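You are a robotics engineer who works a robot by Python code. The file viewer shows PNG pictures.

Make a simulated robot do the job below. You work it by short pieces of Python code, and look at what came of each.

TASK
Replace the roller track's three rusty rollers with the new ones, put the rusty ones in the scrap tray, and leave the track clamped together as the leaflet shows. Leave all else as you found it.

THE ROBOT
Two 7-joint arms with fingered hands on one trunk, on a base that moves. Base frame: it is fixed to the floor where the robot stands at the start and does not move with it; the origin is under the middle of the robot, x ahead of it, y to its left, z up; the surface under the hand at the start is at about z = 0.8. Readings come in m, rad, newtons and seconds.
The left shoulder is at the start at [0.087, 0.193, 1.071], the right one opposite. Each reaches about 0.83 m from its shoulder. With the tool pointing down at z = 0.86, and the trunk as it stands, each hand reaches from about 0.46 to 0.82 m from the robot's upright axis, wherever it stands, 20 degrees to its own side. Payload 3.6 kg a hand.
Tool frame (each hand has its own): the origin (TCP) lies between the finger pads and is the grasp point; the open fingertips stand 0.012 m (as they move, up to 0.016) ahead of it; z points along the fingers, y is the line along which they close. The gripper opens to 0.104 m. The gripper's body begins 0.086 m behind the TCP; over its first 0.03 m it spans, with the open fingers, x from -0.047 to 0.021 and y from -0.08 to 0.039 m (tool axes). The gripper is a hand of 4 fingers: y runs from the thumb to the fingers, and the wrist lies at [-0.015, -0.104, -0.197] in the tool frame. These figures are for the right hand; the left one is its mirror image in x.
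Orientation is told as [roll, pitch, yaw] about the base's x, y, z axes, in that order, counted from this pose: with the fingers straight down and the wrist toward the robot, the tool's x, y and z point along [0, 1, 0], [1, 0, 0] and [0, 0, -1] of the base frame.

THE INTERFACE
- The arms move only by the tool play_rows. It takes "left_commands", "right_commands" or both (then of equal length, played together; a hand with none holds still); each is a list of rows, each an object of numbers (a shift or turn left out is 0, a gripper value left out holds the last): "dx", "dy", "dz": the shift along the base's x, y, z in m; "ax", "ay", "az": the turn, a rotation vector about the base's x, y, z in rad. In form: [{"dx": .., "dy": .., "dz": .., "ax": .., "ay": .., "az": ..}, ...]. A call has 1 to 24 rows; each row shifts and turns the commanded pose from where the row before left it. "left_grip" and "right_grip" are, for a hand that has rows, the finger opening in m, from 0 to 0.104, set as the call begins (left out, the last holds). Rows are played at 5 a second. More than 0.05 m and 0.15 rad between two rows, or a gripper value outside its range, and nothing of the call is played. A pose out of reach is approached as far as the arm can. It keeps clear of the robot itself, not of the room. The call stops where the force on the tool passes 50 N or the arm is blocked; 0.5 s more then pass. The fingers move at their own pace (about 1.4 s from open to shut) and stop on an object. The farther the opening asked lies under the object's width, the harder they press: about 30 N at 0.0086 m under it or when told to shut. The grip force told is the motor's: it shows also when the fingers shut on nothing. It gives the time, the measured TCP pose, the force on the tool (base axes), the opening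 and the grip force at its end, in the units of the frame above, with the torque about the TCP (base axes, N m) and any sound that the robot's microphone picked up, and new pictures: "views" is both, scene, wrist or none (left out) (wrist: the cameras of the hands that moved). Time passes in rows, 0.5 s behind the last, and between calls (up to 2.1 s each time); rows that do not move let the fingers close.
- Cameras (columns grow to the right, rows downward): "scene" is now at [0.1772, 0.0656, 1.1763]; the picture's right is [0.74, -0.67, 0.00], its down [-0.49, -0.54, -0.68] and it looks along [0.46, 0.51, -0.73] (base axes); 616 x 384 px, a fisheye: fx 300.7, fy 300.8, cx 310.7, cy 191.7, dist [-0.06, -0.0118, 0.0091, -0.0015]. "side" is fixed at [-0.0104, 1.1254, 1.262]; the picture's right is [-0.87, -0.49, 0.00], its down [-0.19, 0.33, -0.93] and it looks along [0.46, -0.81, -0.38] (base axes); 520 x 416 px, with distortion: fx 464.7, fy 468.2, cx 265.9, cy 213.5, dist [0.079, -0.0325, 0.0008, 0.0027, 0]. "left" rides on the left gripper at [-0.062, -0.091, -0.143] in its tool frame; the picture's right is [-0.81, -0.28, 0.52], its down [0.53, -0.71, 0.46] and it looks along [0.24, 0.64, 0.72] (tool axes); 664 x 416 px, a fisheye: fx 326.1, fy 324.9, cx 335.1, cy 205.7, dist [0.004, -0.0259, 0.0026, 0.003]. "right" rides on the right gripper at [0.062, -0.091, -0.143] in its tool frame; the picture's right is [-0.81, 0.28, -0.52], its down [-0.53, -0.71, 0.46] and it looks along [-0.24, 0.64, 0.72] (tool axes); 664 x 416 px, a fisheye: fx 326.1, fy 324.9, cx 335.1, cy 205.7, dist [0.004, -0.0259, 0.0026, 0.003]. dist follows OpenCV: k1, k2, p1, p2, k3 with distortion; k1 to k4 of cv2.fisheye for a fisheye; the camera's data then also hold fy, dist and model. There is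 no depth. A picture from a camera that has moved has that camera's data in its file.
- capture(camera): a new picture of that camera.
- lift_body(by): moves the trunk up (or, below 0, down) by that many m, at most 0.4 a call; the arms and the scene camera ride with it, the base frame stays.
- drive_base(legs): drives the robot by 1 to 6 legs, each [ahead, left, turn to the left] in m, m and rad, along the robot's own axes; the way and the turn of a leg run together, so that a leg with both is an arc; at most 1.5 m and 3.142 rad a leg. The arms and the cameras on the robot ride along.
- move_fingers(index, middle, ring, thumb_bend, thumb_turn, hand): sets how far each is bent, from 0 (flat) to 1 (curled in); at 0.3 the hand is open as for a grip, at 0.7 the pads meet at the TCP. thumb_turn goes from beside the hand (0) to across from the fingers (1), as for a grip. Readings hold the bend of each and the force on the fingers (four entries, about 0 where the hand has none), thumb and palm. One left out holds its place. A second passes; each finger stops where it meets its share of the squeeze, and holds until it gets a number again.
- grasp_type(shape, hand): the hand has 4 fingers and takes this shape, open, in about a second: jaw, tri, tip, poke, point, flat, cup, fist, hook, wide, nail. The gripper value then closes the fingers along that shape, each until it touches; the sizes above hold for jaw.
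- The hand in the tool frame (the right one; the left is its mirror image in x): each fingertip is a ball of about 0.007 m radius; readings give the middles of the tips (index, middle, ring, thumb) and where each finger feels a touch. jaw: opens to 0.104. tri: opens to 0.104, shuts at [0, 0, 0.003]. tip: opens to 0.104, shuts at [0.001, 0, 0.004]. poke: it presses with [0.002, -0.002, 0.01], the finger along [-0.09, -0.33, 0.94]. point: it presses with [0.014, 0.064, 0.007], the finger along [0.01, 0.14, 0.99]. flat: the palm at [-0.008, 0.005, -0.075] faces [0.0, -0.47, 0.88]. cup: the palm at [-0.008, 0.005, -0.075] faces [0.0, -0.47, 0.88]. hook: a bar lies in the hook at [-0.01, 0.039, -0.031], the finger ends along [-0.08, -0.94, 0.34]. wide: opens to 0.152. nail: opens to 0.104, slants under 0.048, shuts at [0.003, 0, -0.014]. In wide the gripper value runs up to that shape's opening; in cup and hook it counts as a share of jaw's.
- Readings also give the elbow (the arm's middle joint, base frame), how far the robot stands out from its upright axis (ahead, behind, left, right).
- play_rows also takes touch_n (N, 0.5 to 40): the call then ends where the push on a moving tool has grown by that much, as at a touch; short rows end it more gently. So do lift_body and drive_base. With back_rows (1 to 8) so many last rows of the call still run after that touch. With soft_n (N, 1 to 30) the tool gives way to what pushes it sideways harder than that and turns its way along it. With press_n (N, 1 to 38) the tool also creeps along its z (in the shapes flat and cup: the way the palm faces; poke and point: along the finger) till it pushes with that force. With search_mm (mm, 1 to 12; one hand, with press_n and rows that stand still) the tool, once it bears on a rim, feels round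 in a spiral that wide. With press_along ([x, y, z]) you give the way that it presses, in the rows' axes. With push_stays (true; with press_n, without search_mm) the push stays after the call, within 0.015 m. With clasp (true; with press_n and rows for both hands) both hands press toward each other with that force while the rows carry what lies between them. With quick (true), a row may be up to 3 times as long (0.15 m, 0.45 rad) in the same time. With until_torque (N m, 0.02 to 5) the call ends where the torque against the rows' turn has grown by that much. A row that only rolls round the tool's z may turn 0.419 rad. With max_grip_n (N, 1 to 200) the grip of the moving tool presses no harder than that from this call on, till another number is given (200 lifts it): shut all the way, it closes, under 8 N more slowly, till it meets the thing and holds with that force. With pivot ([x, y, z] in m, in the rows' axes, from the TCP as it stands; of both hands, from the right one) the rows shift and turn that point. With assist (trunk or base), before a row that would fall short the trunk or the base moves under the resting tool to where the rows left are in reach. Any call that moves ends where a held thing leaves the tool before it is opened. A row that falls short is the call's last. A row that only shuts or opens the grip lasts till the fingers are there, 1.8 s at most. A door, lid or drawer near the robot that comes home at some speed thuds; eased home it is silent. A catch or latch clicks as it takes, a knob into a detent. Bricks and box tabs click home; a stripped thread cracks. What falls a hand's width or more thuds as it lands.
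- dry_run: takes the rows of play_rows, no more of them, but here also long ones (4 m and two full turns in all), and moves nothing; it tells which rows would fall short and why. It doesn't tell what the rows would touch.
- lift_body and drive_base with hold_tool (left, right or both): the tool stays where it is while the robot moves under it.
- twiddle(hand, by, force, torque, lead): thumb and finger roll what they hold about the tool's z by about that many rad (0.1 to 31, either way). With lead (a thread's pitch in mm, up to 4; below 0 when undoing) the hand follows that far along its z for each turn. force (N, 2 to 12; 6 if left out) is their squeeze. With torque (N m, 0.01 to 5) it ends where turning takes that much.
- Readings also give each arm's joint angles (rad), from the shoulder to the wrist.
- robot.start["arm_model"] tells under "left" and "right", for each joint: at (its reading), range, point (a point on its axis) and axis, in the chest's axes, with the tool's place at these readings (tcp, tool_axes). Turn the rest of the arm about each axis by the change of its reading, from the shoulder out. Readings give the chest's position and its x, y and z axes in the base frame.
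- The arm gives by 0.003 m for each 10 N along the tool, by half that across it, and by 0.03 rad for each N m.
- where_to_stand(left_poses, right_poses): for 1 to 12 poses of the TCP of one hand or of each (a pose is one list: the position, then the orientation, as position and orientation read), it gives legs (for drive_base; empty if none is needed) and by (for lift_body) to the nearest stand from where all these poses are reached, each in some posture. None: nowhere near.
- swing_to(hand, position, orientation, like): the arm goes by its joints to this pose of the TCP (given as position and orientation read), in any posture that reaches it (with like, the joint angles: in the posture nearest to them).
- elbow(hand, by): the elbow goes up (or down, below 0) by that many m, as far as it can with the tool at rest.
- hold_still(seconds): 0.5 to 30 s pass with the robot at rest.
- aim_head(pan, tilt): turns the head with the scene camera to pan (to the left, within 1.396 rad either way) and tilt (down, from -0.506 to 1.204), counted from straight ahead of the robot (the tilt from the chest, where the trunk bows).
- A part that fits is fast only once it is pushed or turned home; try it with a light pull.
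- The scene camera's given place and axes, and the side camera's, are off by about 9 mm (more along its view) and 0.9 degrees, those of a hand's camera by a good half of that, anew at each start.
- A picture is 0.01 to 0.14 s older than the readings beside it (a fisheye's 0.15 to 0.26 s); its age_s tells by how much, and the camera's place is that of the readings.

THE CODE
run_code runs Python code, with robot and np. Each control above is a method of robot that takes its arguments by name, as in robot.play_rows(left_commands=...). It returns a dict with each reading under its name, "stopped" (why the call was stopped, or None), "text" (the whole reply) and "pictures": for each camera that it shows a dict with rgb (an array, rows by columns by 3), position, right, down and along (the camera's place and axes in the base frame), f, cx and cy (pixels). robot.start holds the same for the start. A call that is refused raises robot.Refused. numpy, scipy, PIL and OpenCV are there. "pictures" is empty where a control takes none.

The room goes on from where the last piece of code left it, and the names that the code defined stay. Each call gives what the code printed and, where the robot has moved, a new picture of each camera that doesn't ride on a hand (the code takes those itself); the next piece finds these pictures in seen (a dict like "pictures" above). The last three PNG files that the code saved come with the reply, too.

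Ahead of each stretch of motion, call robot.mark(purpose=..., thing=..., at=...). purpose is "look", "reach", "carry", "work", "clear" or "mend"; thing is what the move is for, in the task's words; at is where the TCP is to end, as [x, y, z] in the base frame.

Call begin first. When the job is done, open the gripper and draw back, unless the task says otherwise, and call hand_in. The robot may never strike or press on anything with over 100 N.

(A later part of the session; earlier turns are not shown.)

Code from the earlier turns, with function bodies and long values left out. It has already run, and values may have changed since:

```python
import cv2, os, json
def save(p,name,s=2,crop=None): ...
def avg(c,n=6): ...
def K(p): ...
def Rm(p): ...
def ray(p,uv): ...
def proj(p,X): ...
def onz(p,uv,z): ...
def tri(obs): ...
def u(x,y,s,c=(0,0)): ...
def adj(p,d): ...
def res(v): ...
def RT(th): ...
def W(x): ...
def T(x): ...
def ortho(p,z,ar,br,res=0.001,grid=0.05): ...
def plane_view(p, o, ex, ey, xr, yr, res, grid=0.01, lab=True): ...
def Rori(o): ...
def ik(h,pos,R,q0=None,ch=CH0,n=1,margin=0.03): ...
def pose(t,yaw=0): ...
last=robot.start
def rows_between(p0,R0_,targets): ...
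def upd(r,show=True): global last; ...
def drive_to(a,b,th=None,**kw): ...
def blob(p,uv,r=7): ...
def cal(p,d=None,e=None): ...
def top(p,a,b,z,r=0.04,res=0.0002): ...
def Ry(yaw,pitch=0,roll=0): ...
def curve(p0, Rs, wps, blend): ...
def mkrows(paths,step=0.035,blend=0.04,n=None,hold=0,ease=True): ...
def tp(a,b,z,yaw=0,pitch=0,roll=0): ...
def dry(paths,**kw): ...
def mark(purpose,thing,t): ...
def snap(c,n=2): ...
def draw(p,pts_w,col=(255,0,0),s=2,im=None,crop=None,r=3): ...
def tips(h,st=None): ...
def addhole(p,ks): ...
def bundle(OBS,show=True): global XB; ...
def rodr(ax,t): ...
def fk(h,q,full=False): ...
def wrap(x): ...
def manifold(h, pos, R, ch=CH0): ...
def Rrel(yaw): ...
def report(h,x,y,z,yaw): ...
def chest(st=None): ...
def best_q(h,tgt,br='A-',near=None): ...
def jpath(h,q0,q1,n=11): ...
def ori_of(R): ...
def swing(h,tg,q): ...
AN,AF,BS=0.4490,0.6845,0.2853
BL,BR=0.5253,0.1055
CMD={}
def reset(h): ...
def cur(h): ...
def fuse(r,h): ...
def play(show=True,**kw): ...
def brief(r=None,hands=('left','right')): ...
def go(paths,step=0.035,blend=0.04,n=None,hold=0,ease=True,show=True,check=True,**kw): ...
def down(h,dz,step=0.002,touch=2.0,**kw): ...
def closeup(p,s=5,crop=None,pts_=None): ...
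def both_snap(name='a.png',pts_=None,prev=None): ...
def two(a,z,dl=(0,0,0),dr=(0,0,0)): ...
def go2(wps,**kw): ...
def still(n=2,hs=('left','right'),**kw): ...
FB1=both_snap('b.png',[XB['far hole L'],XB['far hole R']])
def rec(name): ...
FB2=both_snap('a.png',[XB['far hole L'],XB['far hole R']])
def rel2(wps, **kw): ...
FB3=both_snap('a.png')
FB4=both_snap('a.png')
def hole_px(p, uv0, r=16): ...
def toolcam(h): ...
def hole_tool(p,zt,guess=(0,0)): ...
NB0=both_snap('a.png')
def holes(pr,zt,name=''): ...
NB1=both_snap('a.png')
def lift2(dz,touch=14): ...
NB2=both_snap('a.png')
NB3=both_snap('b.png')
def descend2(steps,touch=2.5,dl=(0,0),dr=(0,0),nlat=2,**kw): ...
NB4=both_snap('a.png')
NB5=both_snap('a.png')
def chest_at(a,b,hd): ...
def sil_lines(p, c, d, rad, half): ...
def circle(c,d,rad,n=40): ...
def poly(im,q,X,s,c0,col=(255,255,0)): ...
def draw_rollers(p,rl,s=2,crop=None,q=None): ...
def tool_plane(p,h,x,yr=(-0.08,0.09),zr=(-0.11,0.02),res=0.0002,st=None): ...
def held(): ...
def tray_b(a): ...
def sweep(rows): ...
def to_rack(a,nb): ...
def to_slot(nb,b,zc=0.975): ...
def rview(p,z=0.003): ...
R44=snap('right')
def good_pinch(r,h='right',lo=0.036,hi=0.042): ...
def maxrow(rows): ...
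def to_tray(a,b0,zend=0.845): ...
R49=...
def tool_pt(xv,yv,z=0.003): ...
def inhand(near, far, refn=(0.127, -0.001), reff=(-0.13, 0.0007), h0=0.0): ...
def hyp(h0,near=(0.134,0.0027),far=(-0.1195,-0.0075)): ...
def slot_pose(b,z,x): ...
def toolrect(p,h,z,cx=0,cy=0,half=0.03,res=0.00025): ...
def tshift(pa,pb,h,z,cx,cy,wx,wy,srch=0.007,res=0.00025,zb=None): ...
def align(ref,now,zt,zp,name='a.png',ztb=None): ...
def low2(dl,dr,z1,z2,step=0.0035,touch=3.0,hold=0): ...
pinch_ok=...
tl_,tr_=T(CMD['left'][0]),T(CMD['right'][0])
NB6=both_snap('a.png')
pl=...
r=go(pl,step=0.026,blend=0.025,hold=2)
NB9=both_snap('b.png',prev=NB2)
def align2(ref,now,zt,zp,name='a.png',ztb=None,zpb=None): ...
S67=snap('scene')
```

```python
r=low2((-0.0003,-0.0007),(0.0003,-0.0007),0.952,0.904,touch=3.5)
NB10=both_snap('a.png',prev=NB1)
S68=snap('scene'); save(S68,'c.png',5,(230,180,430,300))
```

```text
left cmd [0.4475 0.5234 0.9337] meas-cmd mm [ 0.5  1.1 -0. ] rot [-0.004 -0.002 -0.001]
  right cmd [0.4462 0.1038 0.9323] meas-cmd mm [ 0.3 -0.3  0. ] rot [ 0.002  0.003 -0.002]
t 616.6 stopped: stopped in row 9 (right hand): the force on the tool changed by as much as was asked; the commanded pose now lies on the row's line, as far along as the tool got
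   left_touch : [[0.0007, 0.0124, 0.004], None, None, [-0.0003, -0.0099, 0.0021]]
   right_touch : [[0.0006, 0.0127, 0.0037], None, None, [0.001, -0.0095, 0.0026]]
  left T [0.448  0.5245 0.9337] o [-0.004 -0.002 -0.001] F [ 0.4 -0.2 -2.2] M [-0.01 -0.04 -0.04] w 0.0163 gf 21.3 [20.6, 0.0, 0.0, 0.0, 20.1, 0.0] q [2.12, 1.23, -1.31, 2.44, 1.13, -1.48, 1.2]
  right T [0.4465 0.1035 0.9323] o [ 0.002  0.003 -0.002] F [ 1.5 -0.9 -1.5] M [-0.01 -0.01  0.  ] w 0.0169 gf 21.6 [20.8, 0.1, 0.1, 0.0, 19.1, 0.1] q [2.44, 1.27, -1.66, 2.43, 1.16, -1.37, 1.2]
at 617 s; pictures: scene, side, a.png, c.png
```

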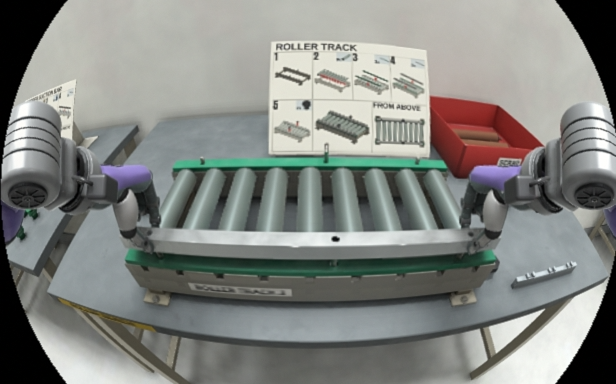

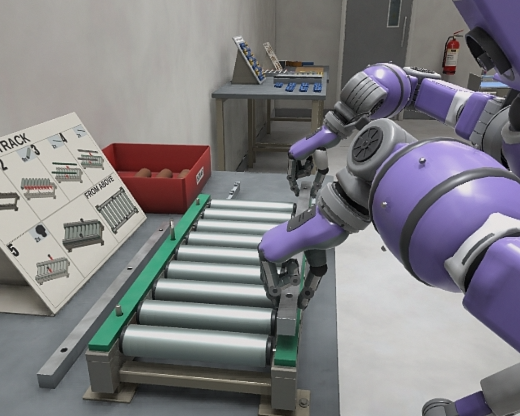

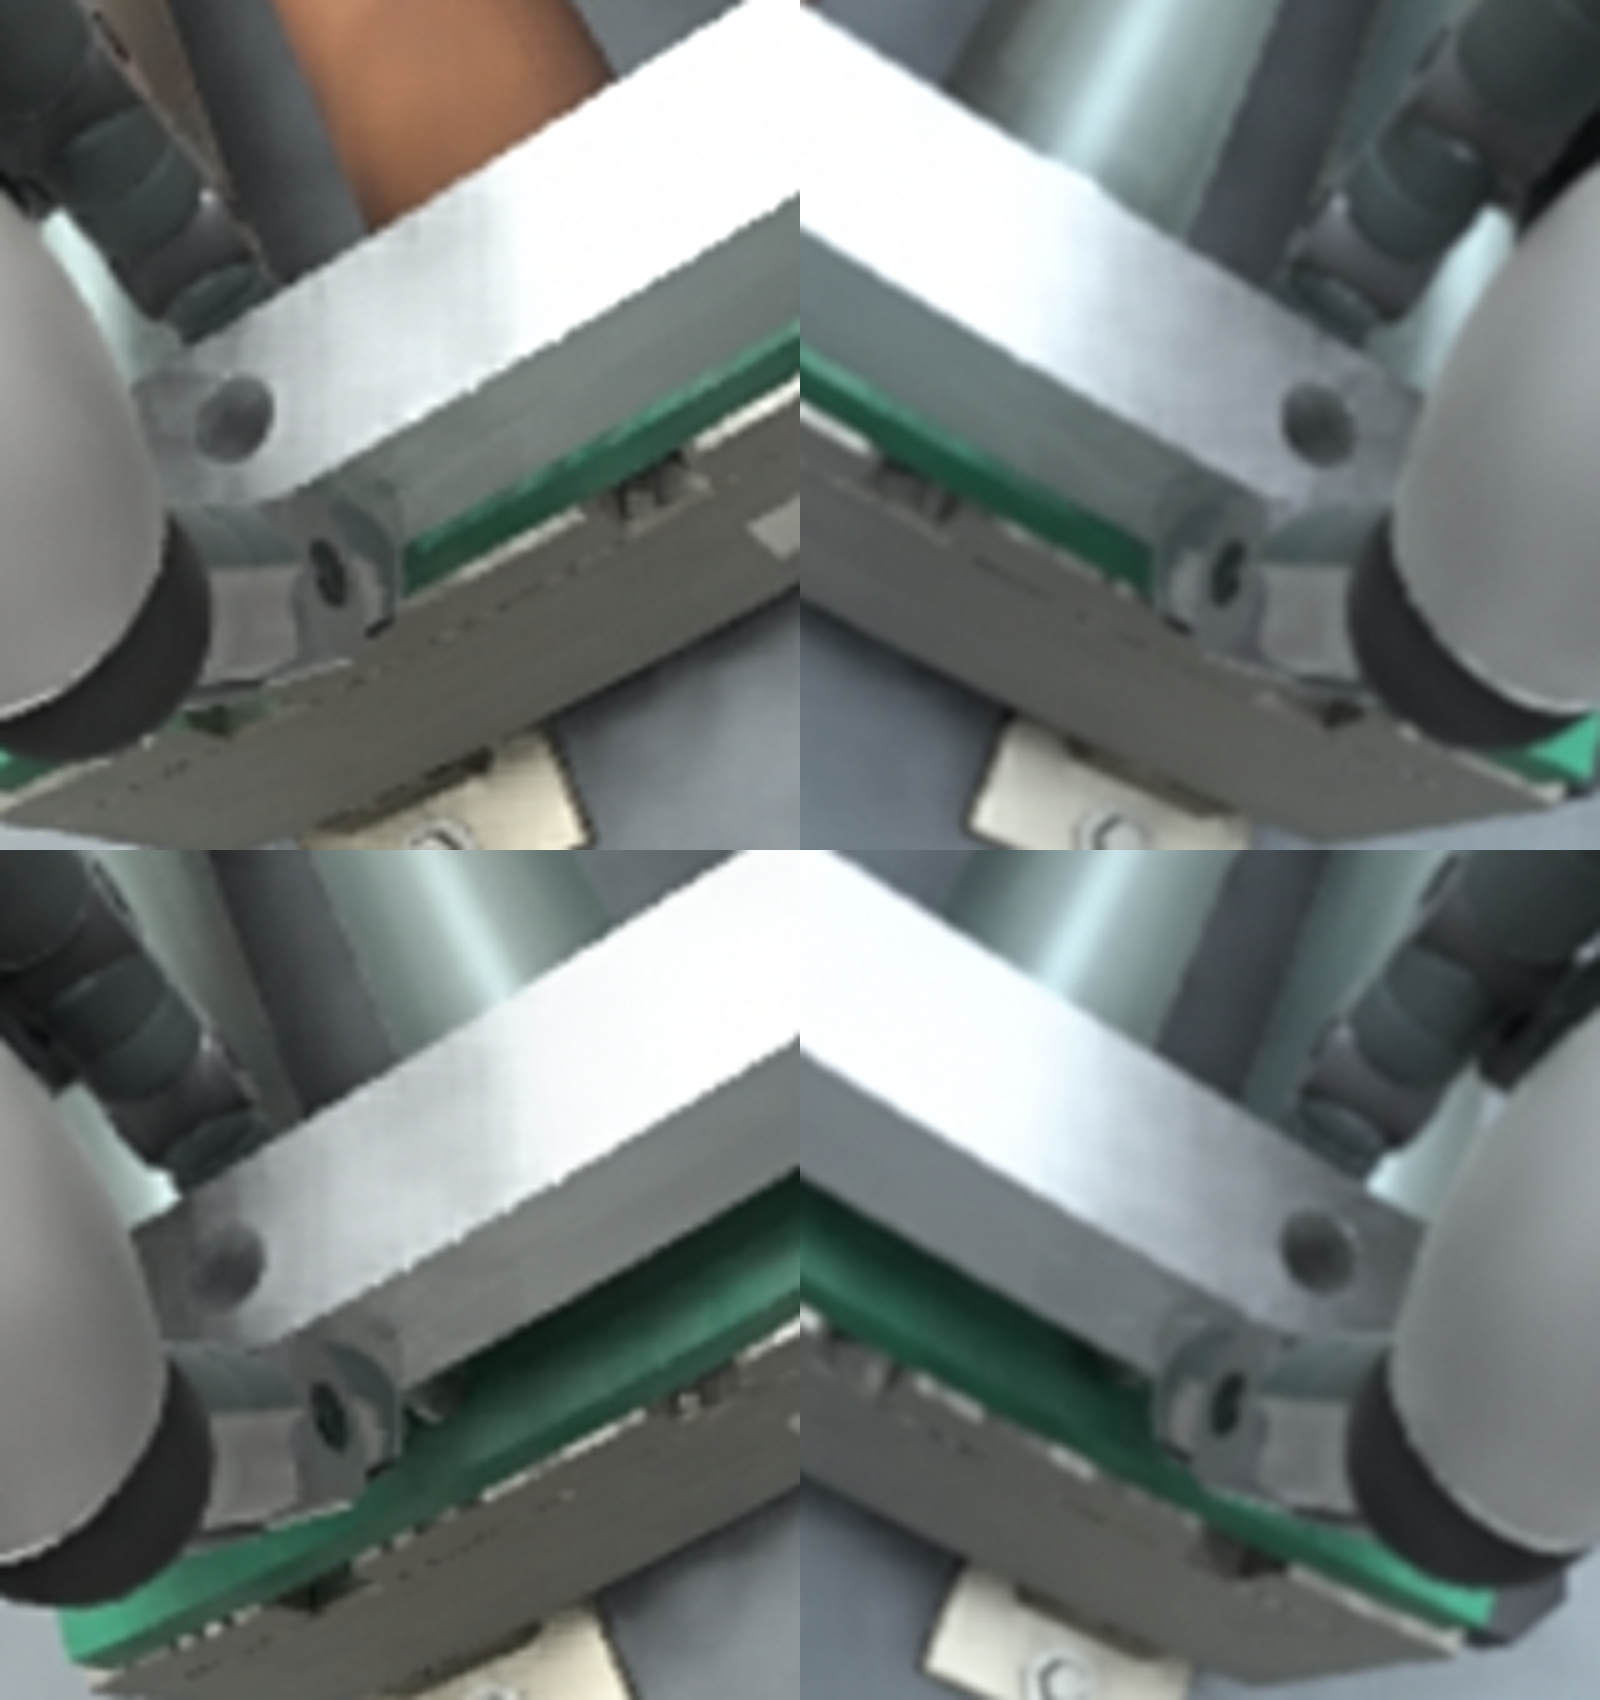

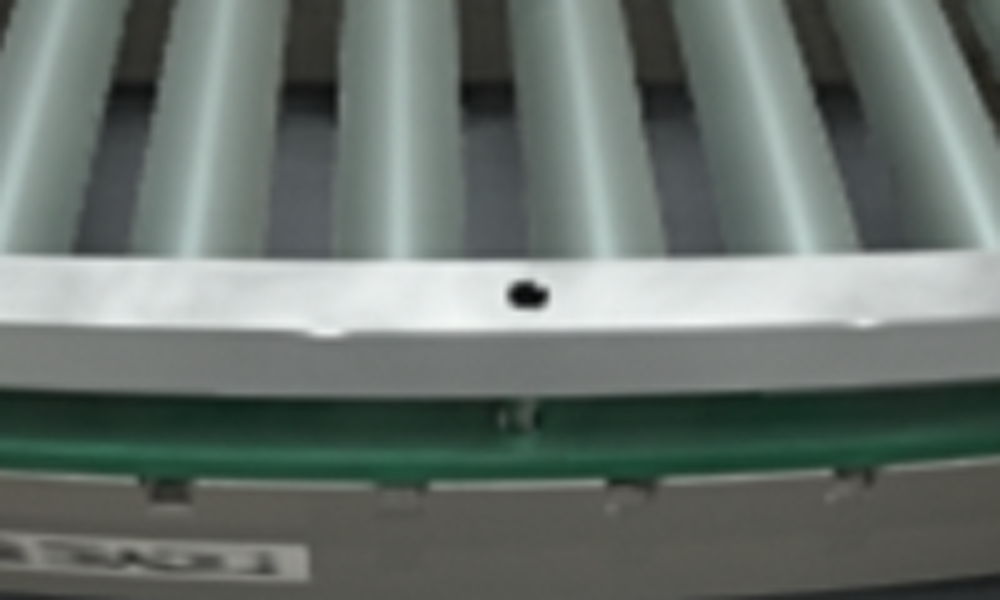

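```python
pl={}
for h,d in (('left',(0.0005,-0.0004)),('right',(0.0009,-0.0004))):
    t=T(CMD[h][0]); R_=CMD[h][1].copy()
    pl[h]=[(W([t[0]+d[0],t[1]+d[1],0.931]),R_),(W([t[0]+d[0],t[1]+d[1],0.904]),R_)]
r=go(pl,step=0.003,blend=0.001,ease=False,touch_n=4.5)
NB11=both_snap('a.png',prev=NB1)
S69=snap('scene'); save(S69,'c.png',5,(230,180,430,300))
```

```text
left cmd [0.4479 0.5231 0.9314] meas-cmd mm [1.4 0.3 0.2] rot [-0.004 -0.002 -0.001]
  right cmd [0.4462 0.1038 0.9323] meas-cmd mm [ 0.7 -0.4  0.3] rot [ 0.     0.003 -0.002]
t 617.7 stopped: stopped in row 3 (right hand): the force on the tool changed by as much as was asked; the commanded pose now lies on the row's line, as far along as the tool got
   left_touch : [[-0.0005, 0.0125, 0.0038], None, None, [-0.0012, -0.0097, 0.0019]]
   right_touch : [[0.0012, 0.0112, 0.0036], None, None, [0.0016, -0.0107, 0.0033]]
  left T [0.4493 0.5234 0.9316] o [-0.004 -0.002 -0.001] F [ 0.4 -0.1 -0.9] M [-0.04 -0.01 -0.04] w 0.0163 gf 22.2 [20.3, 0.1, 0.0, 0.0, 20.7, 0.0] q [2.11, 1.23, -1.31, 2.44, 1.13, -1.48, 1.2]
  right T [0.4469 0.1034 0.9326] o [ 0.     0.003 -0.002] F [ 0.2 -0.2  0.2] M [-0.03 -0.03  0.04] w 0.0169 gf 21.3 [20.2, 0.0, 0.1, 0.1, 19.9, 0.0] q [2.44, 1.27, -1.66, 2.43, 1.16, -1.37, 1.2]
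at 618 s; pictures: scene, side, a.png, c.png
```

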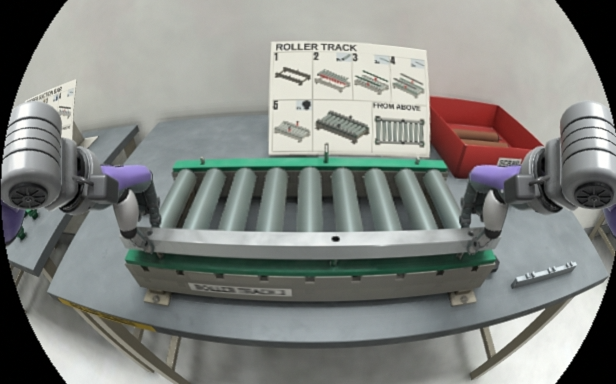

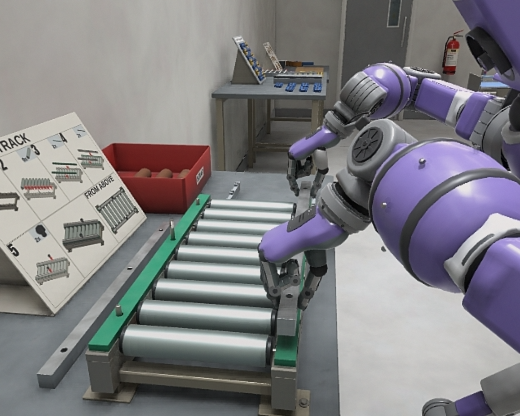

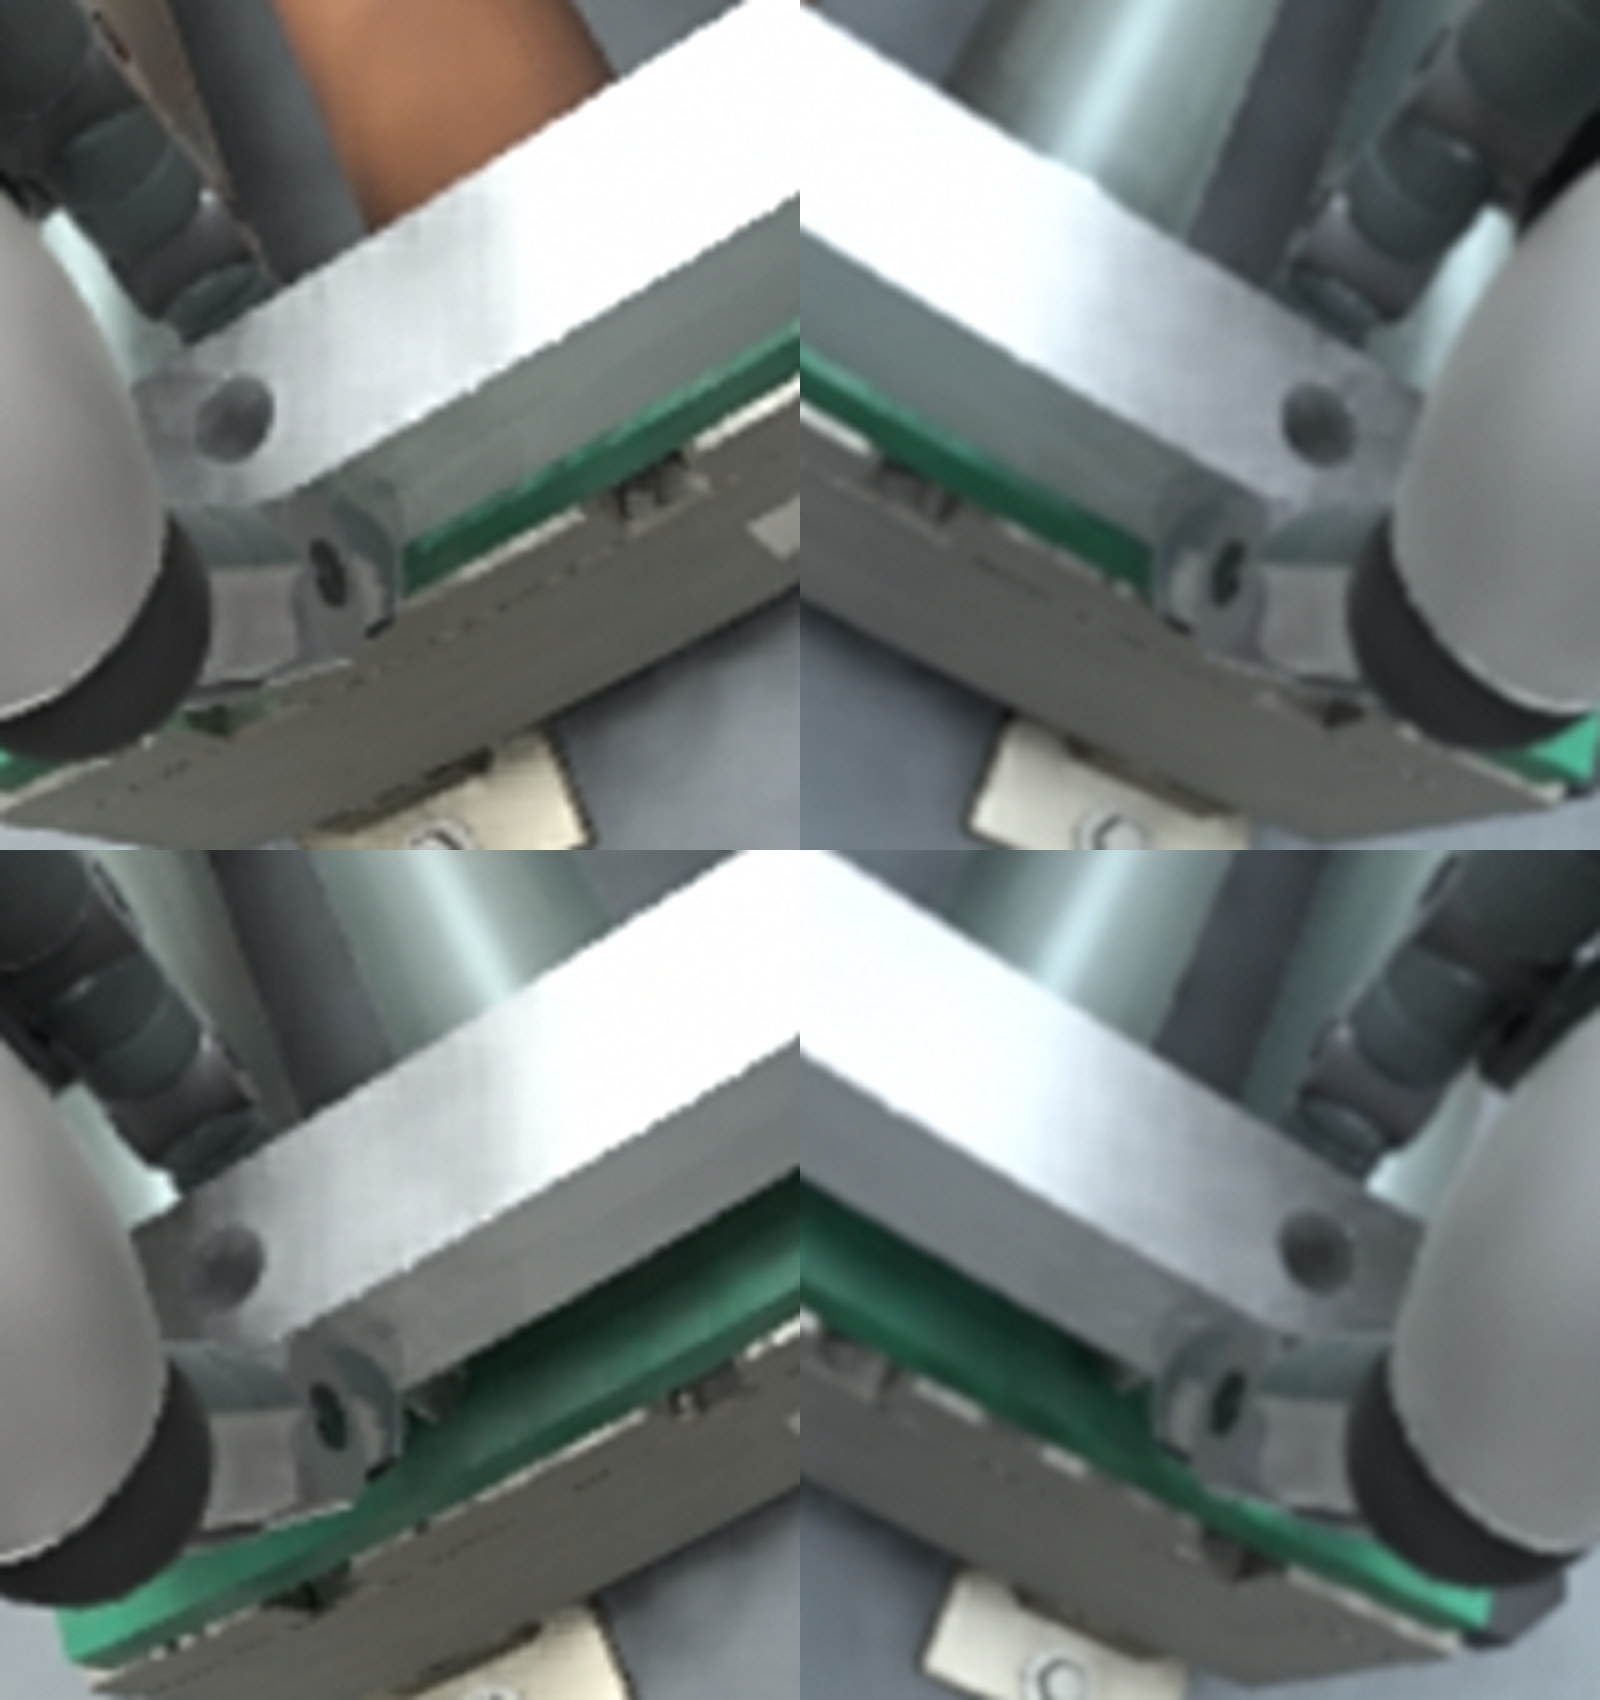

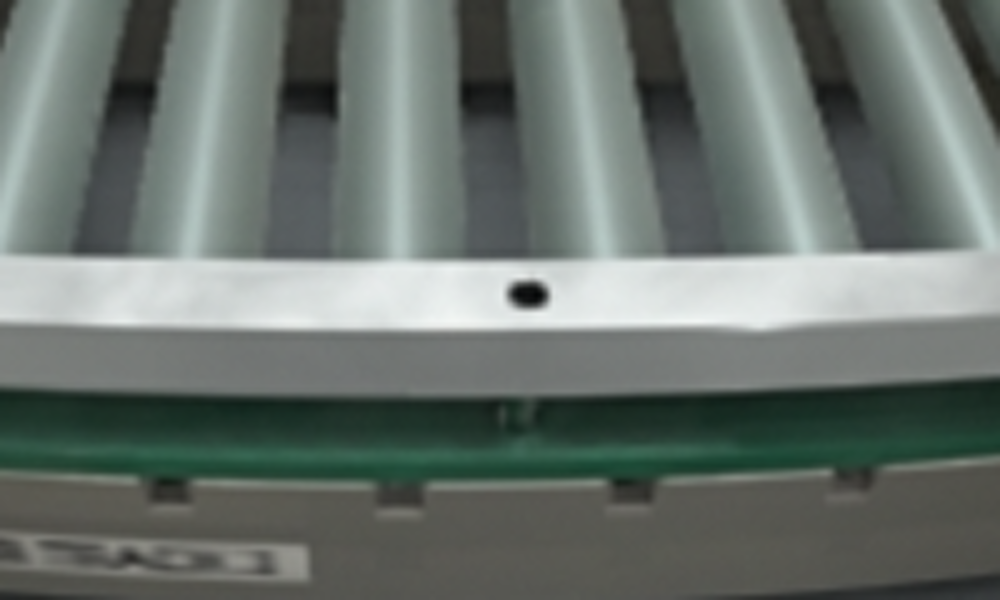

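```python
D70=snap('side',4); S70=snap('scene',4)
save(np.hstack([cv2.resize(D70['rgb'][290:380,250:330],None,fx=9,fy=9,interpolation=cv2.INTER_CUBIC),cv2.resize(D70['rgb'][205:255,150:195],None,fx=16.2,fy=16.2,interpolation=cv2.INTER_CUBIC)[:810]]),'a.png',1)
def enh(I,g=0.55): return (255*(I/255.)**g).astype(np.uint8)
L_,R_=NB11
save(np.hstack([cv2.resize(enh(L_['rgb'][20:140,560:664]),None,fx=7,fy=7,interpolation=cv2.INTER_CUBIC),cv2.resize(enh(R_['rgb'][70:190,30:134]),None,fx=7,fy=7,interpolation=cv2.INTER_CUBIC)]),'b.png',1)
save(np.hstack([cv2.resize(enh(R44['rgb'][150:280,60:160],0.8),None,fx=7,fy=7,interpolation=cv2.INTER_CUBIC),cv2.resize(enh(R49['rgb'][150:280,60:160],0.8),None,fx=7,fy=7,interpolation=cv2.INTER_CUBIC)]),'c.png',1)
print(last['text'][:1500])
```

```text
clock: 617.7
left_position: [0.2148, 0.6555, 0.9316]
left_orientation: [-0.004, -0.002, 0.392]
left_force: [0.4, 0.1, -0.9]
left_wrist_torque: [-0.03, -0.02, -0.04]
left_gripper_width: 0.0163
left_grip_force: 22.2
left_shape: tip
left_bend: [0.63, 1.0, 1.0, 0.63, 1.0]
left_finger forces: [20.3, 0.1, 0.0, 0.0, 20.7, 0.0]
left_fingertips: [[-0.0005, 0.0155, 0.0035], [0.0084, -0.0025, -0.0597], [0.0249, -0.0039, -0.0659], [-0.0009, -0.0145, 0.002]]
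left_touch: [[-0.0005, 0.0125, 0.0038], -, -, [-0.0012, -0.0097, 0.0019]]
left_joint angles: [2.112, 1.232, -1.306, 2.438, 1.126, -1.485, 1.203]
left_elbow: [-0.1021, 0.8199, 1.0813]
right_position: [0.3733, 0.2665, 0.9326]
right_orientation: [0.0, 0.003, 0.391]
right_force: [0.3, -0.1, 0.2]
right_wrist_torque: [-0.02, -0.04, 0.04]
right_gripper_width: 0.0169
right_grip_force: 21.3
right_shape: tip
right_bend: [0.64, 1.0, 1.0, 0.63, 1.0]
right_finger forces: [20.2, 0.0, 0.1, 0.1, 19.9, 0.0]
right_fingertips: [[0.0011, 0.0152, 0.0043], [-0.0079, -0.0027, -0.058], [-0.0248, -0.0039, -0.0658], [0.0008, -0.0151, 0.0032]]
right_touch: [[0.0012, 0.0112, 0.0036], -, -, [0.0016, -0.0107, 0.0033]]
right_joint angles: [2.438, 1.271, -1.66, 2.426, 1.162, -1.368, 1.199]
right_elbow: [0.2471, -0.0721, 1.1093]
left joints allow a turn about the tool's z of: [4.014, -1.745]
right joints allow a turn about the tool's z of: [2.094, -4.014]
trunk travel left (down, up): [-0.309, 0.227]
robot x, y, heading: [-0.1209, 0.299, 0.382]
stands out: [0.491, 0.
at 618 s; pictures: a.png, b.png, c.png
```

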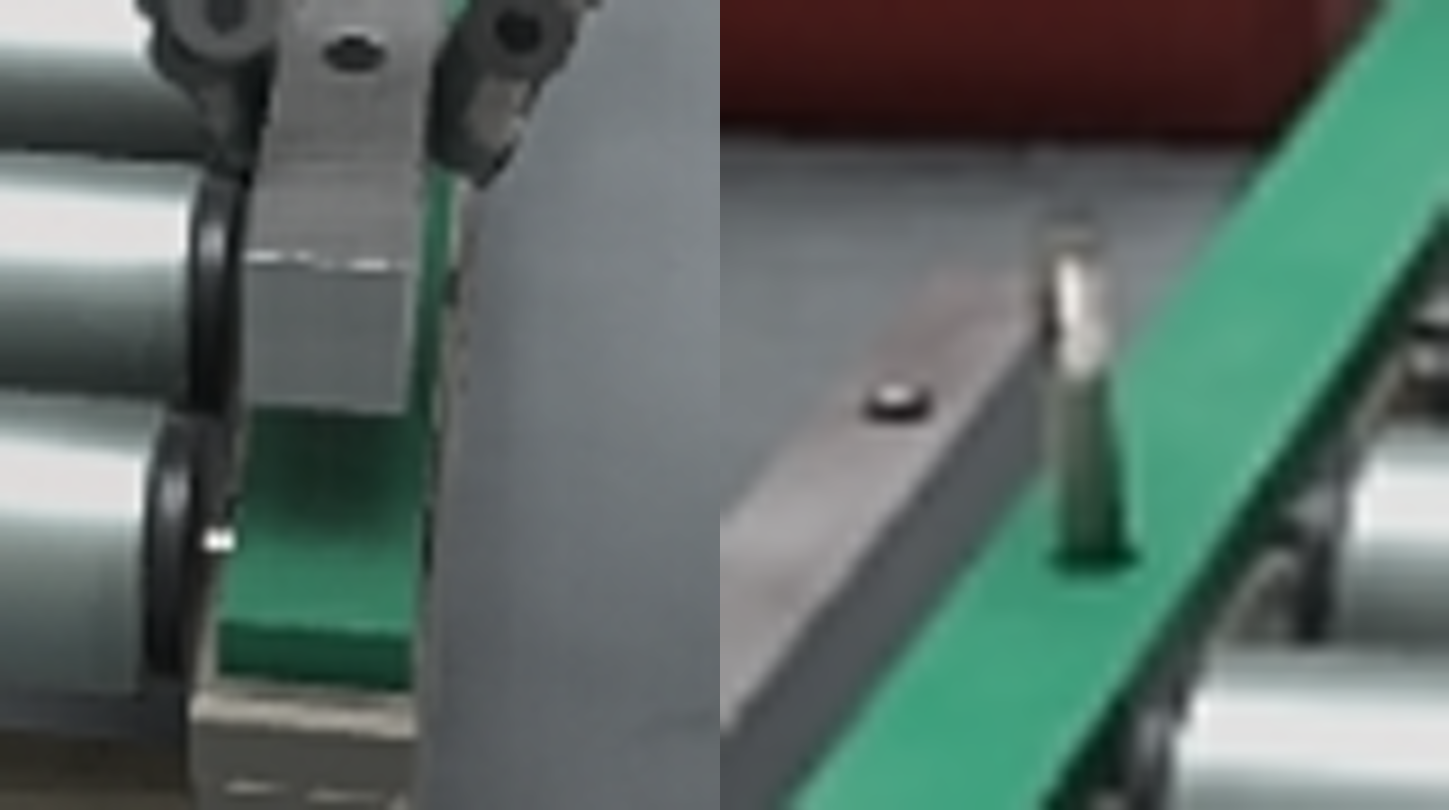

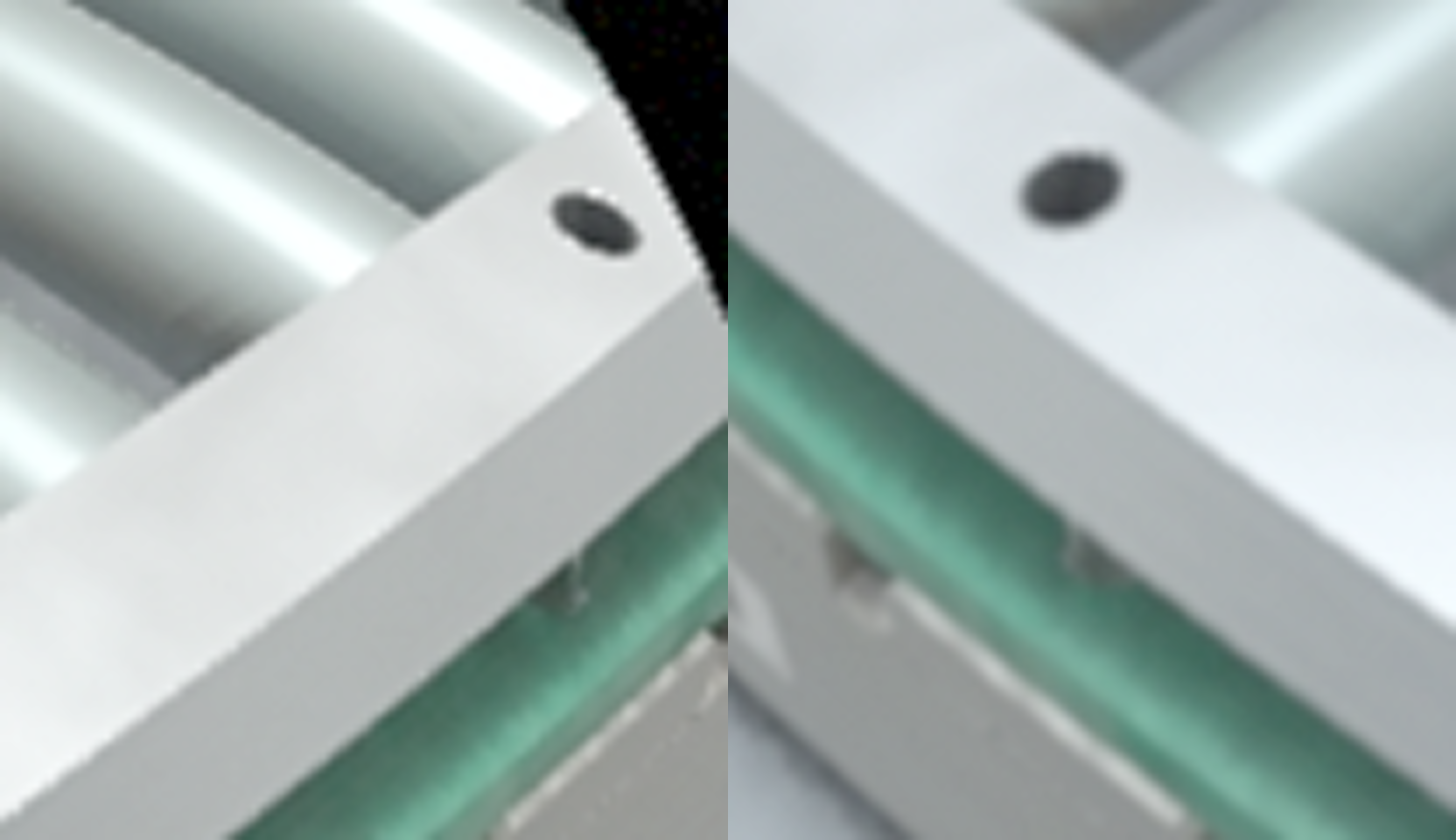

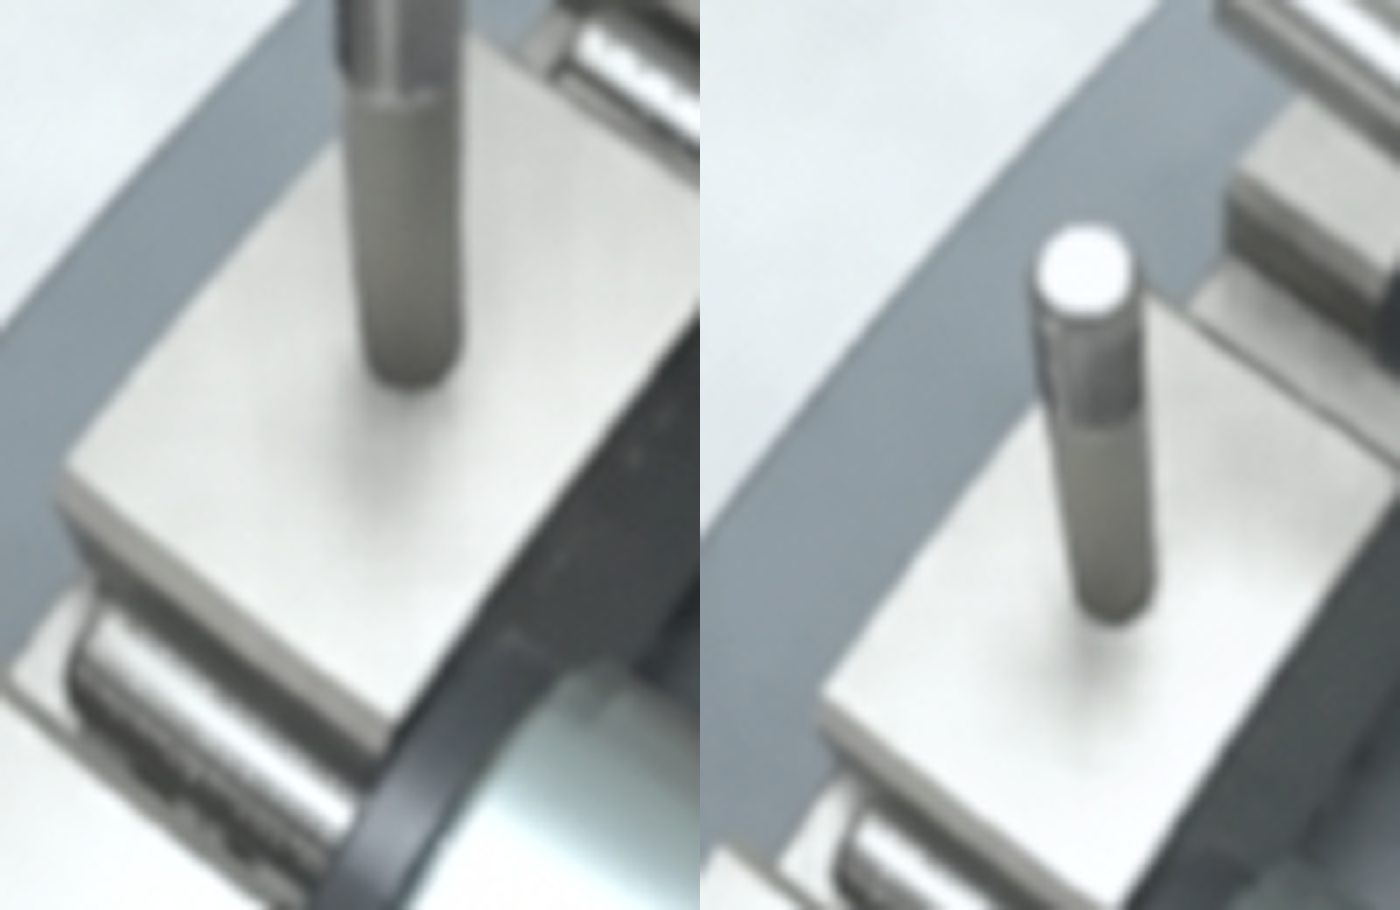

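```python
for nm,pr in (('NB10',NB10),('NB11',NB11)):
    print(nm,[(tshift(NB9[k],pr[k],h,-0.007,0,0,0.0075,0.0075)[0]*1e3).round(2) for k,h in enumerate(('left','right'))])
def rowT(da,db,dz):
    v=W([da,db,0])-W([0,0,0]); return dict(dx=float(v[0]),dy=float(v[1]),dz=float(dz))
Lr=[rowT(0,0,0.0020),rowT(0.0007,-0.0007,0)]+[rowT(0,0,-0.0027)]*11
Rr2=[rowT(0,0,0.0011),rowT(0.0013,-0.0010,0)]+[rowT(0,0,-0.0027)]*11
r=play(left_commands=Lr,right_commands=Rr2,touch_n=5.5)
NB12=both_snap('a.png',prev=NB1)
S71=snap('scene'); save(S71,'c.png',5,(230,180,430,300))
```

```text
NB10 [array([-0.25, -0.25]), array([ 0.  , -0.25])]
NB11 [array([-0.25, -0.25]), array([0., 0.])]
  left cmd [0.4486 0.5224 0.9316] meas-cmd mm [ 0.4  0.8 -0. ] rot [-0.004 -0.002 -0.001]
  right cmd [0.4475 0.1028 0.9334] meas-cmd mm [ 1.9 -1.2  0.6] rot [ 0.     0.003 -0.002]
t 619.2 stopped: stopped in row 5 (right hand): the force on the tool changed by as much as was asked; the commanded pose now lies on the row's line, as far along as the tool got
   left_touch : [[0.0002, 0.0127, 0.0036], None, None, [-0.0009, -0.0101, 0.0026]]
   right_touch : [[0.0011, 0.0101, 0.0033], None, None, [0.0013, -0.0106, 0.0027]]
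  left T [0.449  0.5232 0.9316] o [-0.004 -0.002 -0.001] F [ 0.8  0.2 -0.3] M [-0.02 -0.04  0.01] w 0.0163 gf 22.9 [20.2, 0.0, 0.0, 0.1, 20.9, 0.1] q [2.11, 1.23, -1.3, 2.44, 1.12, -1.49, 1.2]
  right T [0.4494 0.1016 0.934 ] o [ 0.     0.003 -0.002] F [ 0.7  0.9 -0.7] M [ 0.01  0.03 -0.02] w 0.0169 gf 21.8 [20.0, 0.0, 0.0, 0.0, 19.9, 0.1] q [2.43, 1.27, -1.66, 2.42, 1.16, -1.36, 1.19]
at 619 s; pictures: scene, side, a.png, c.png
```

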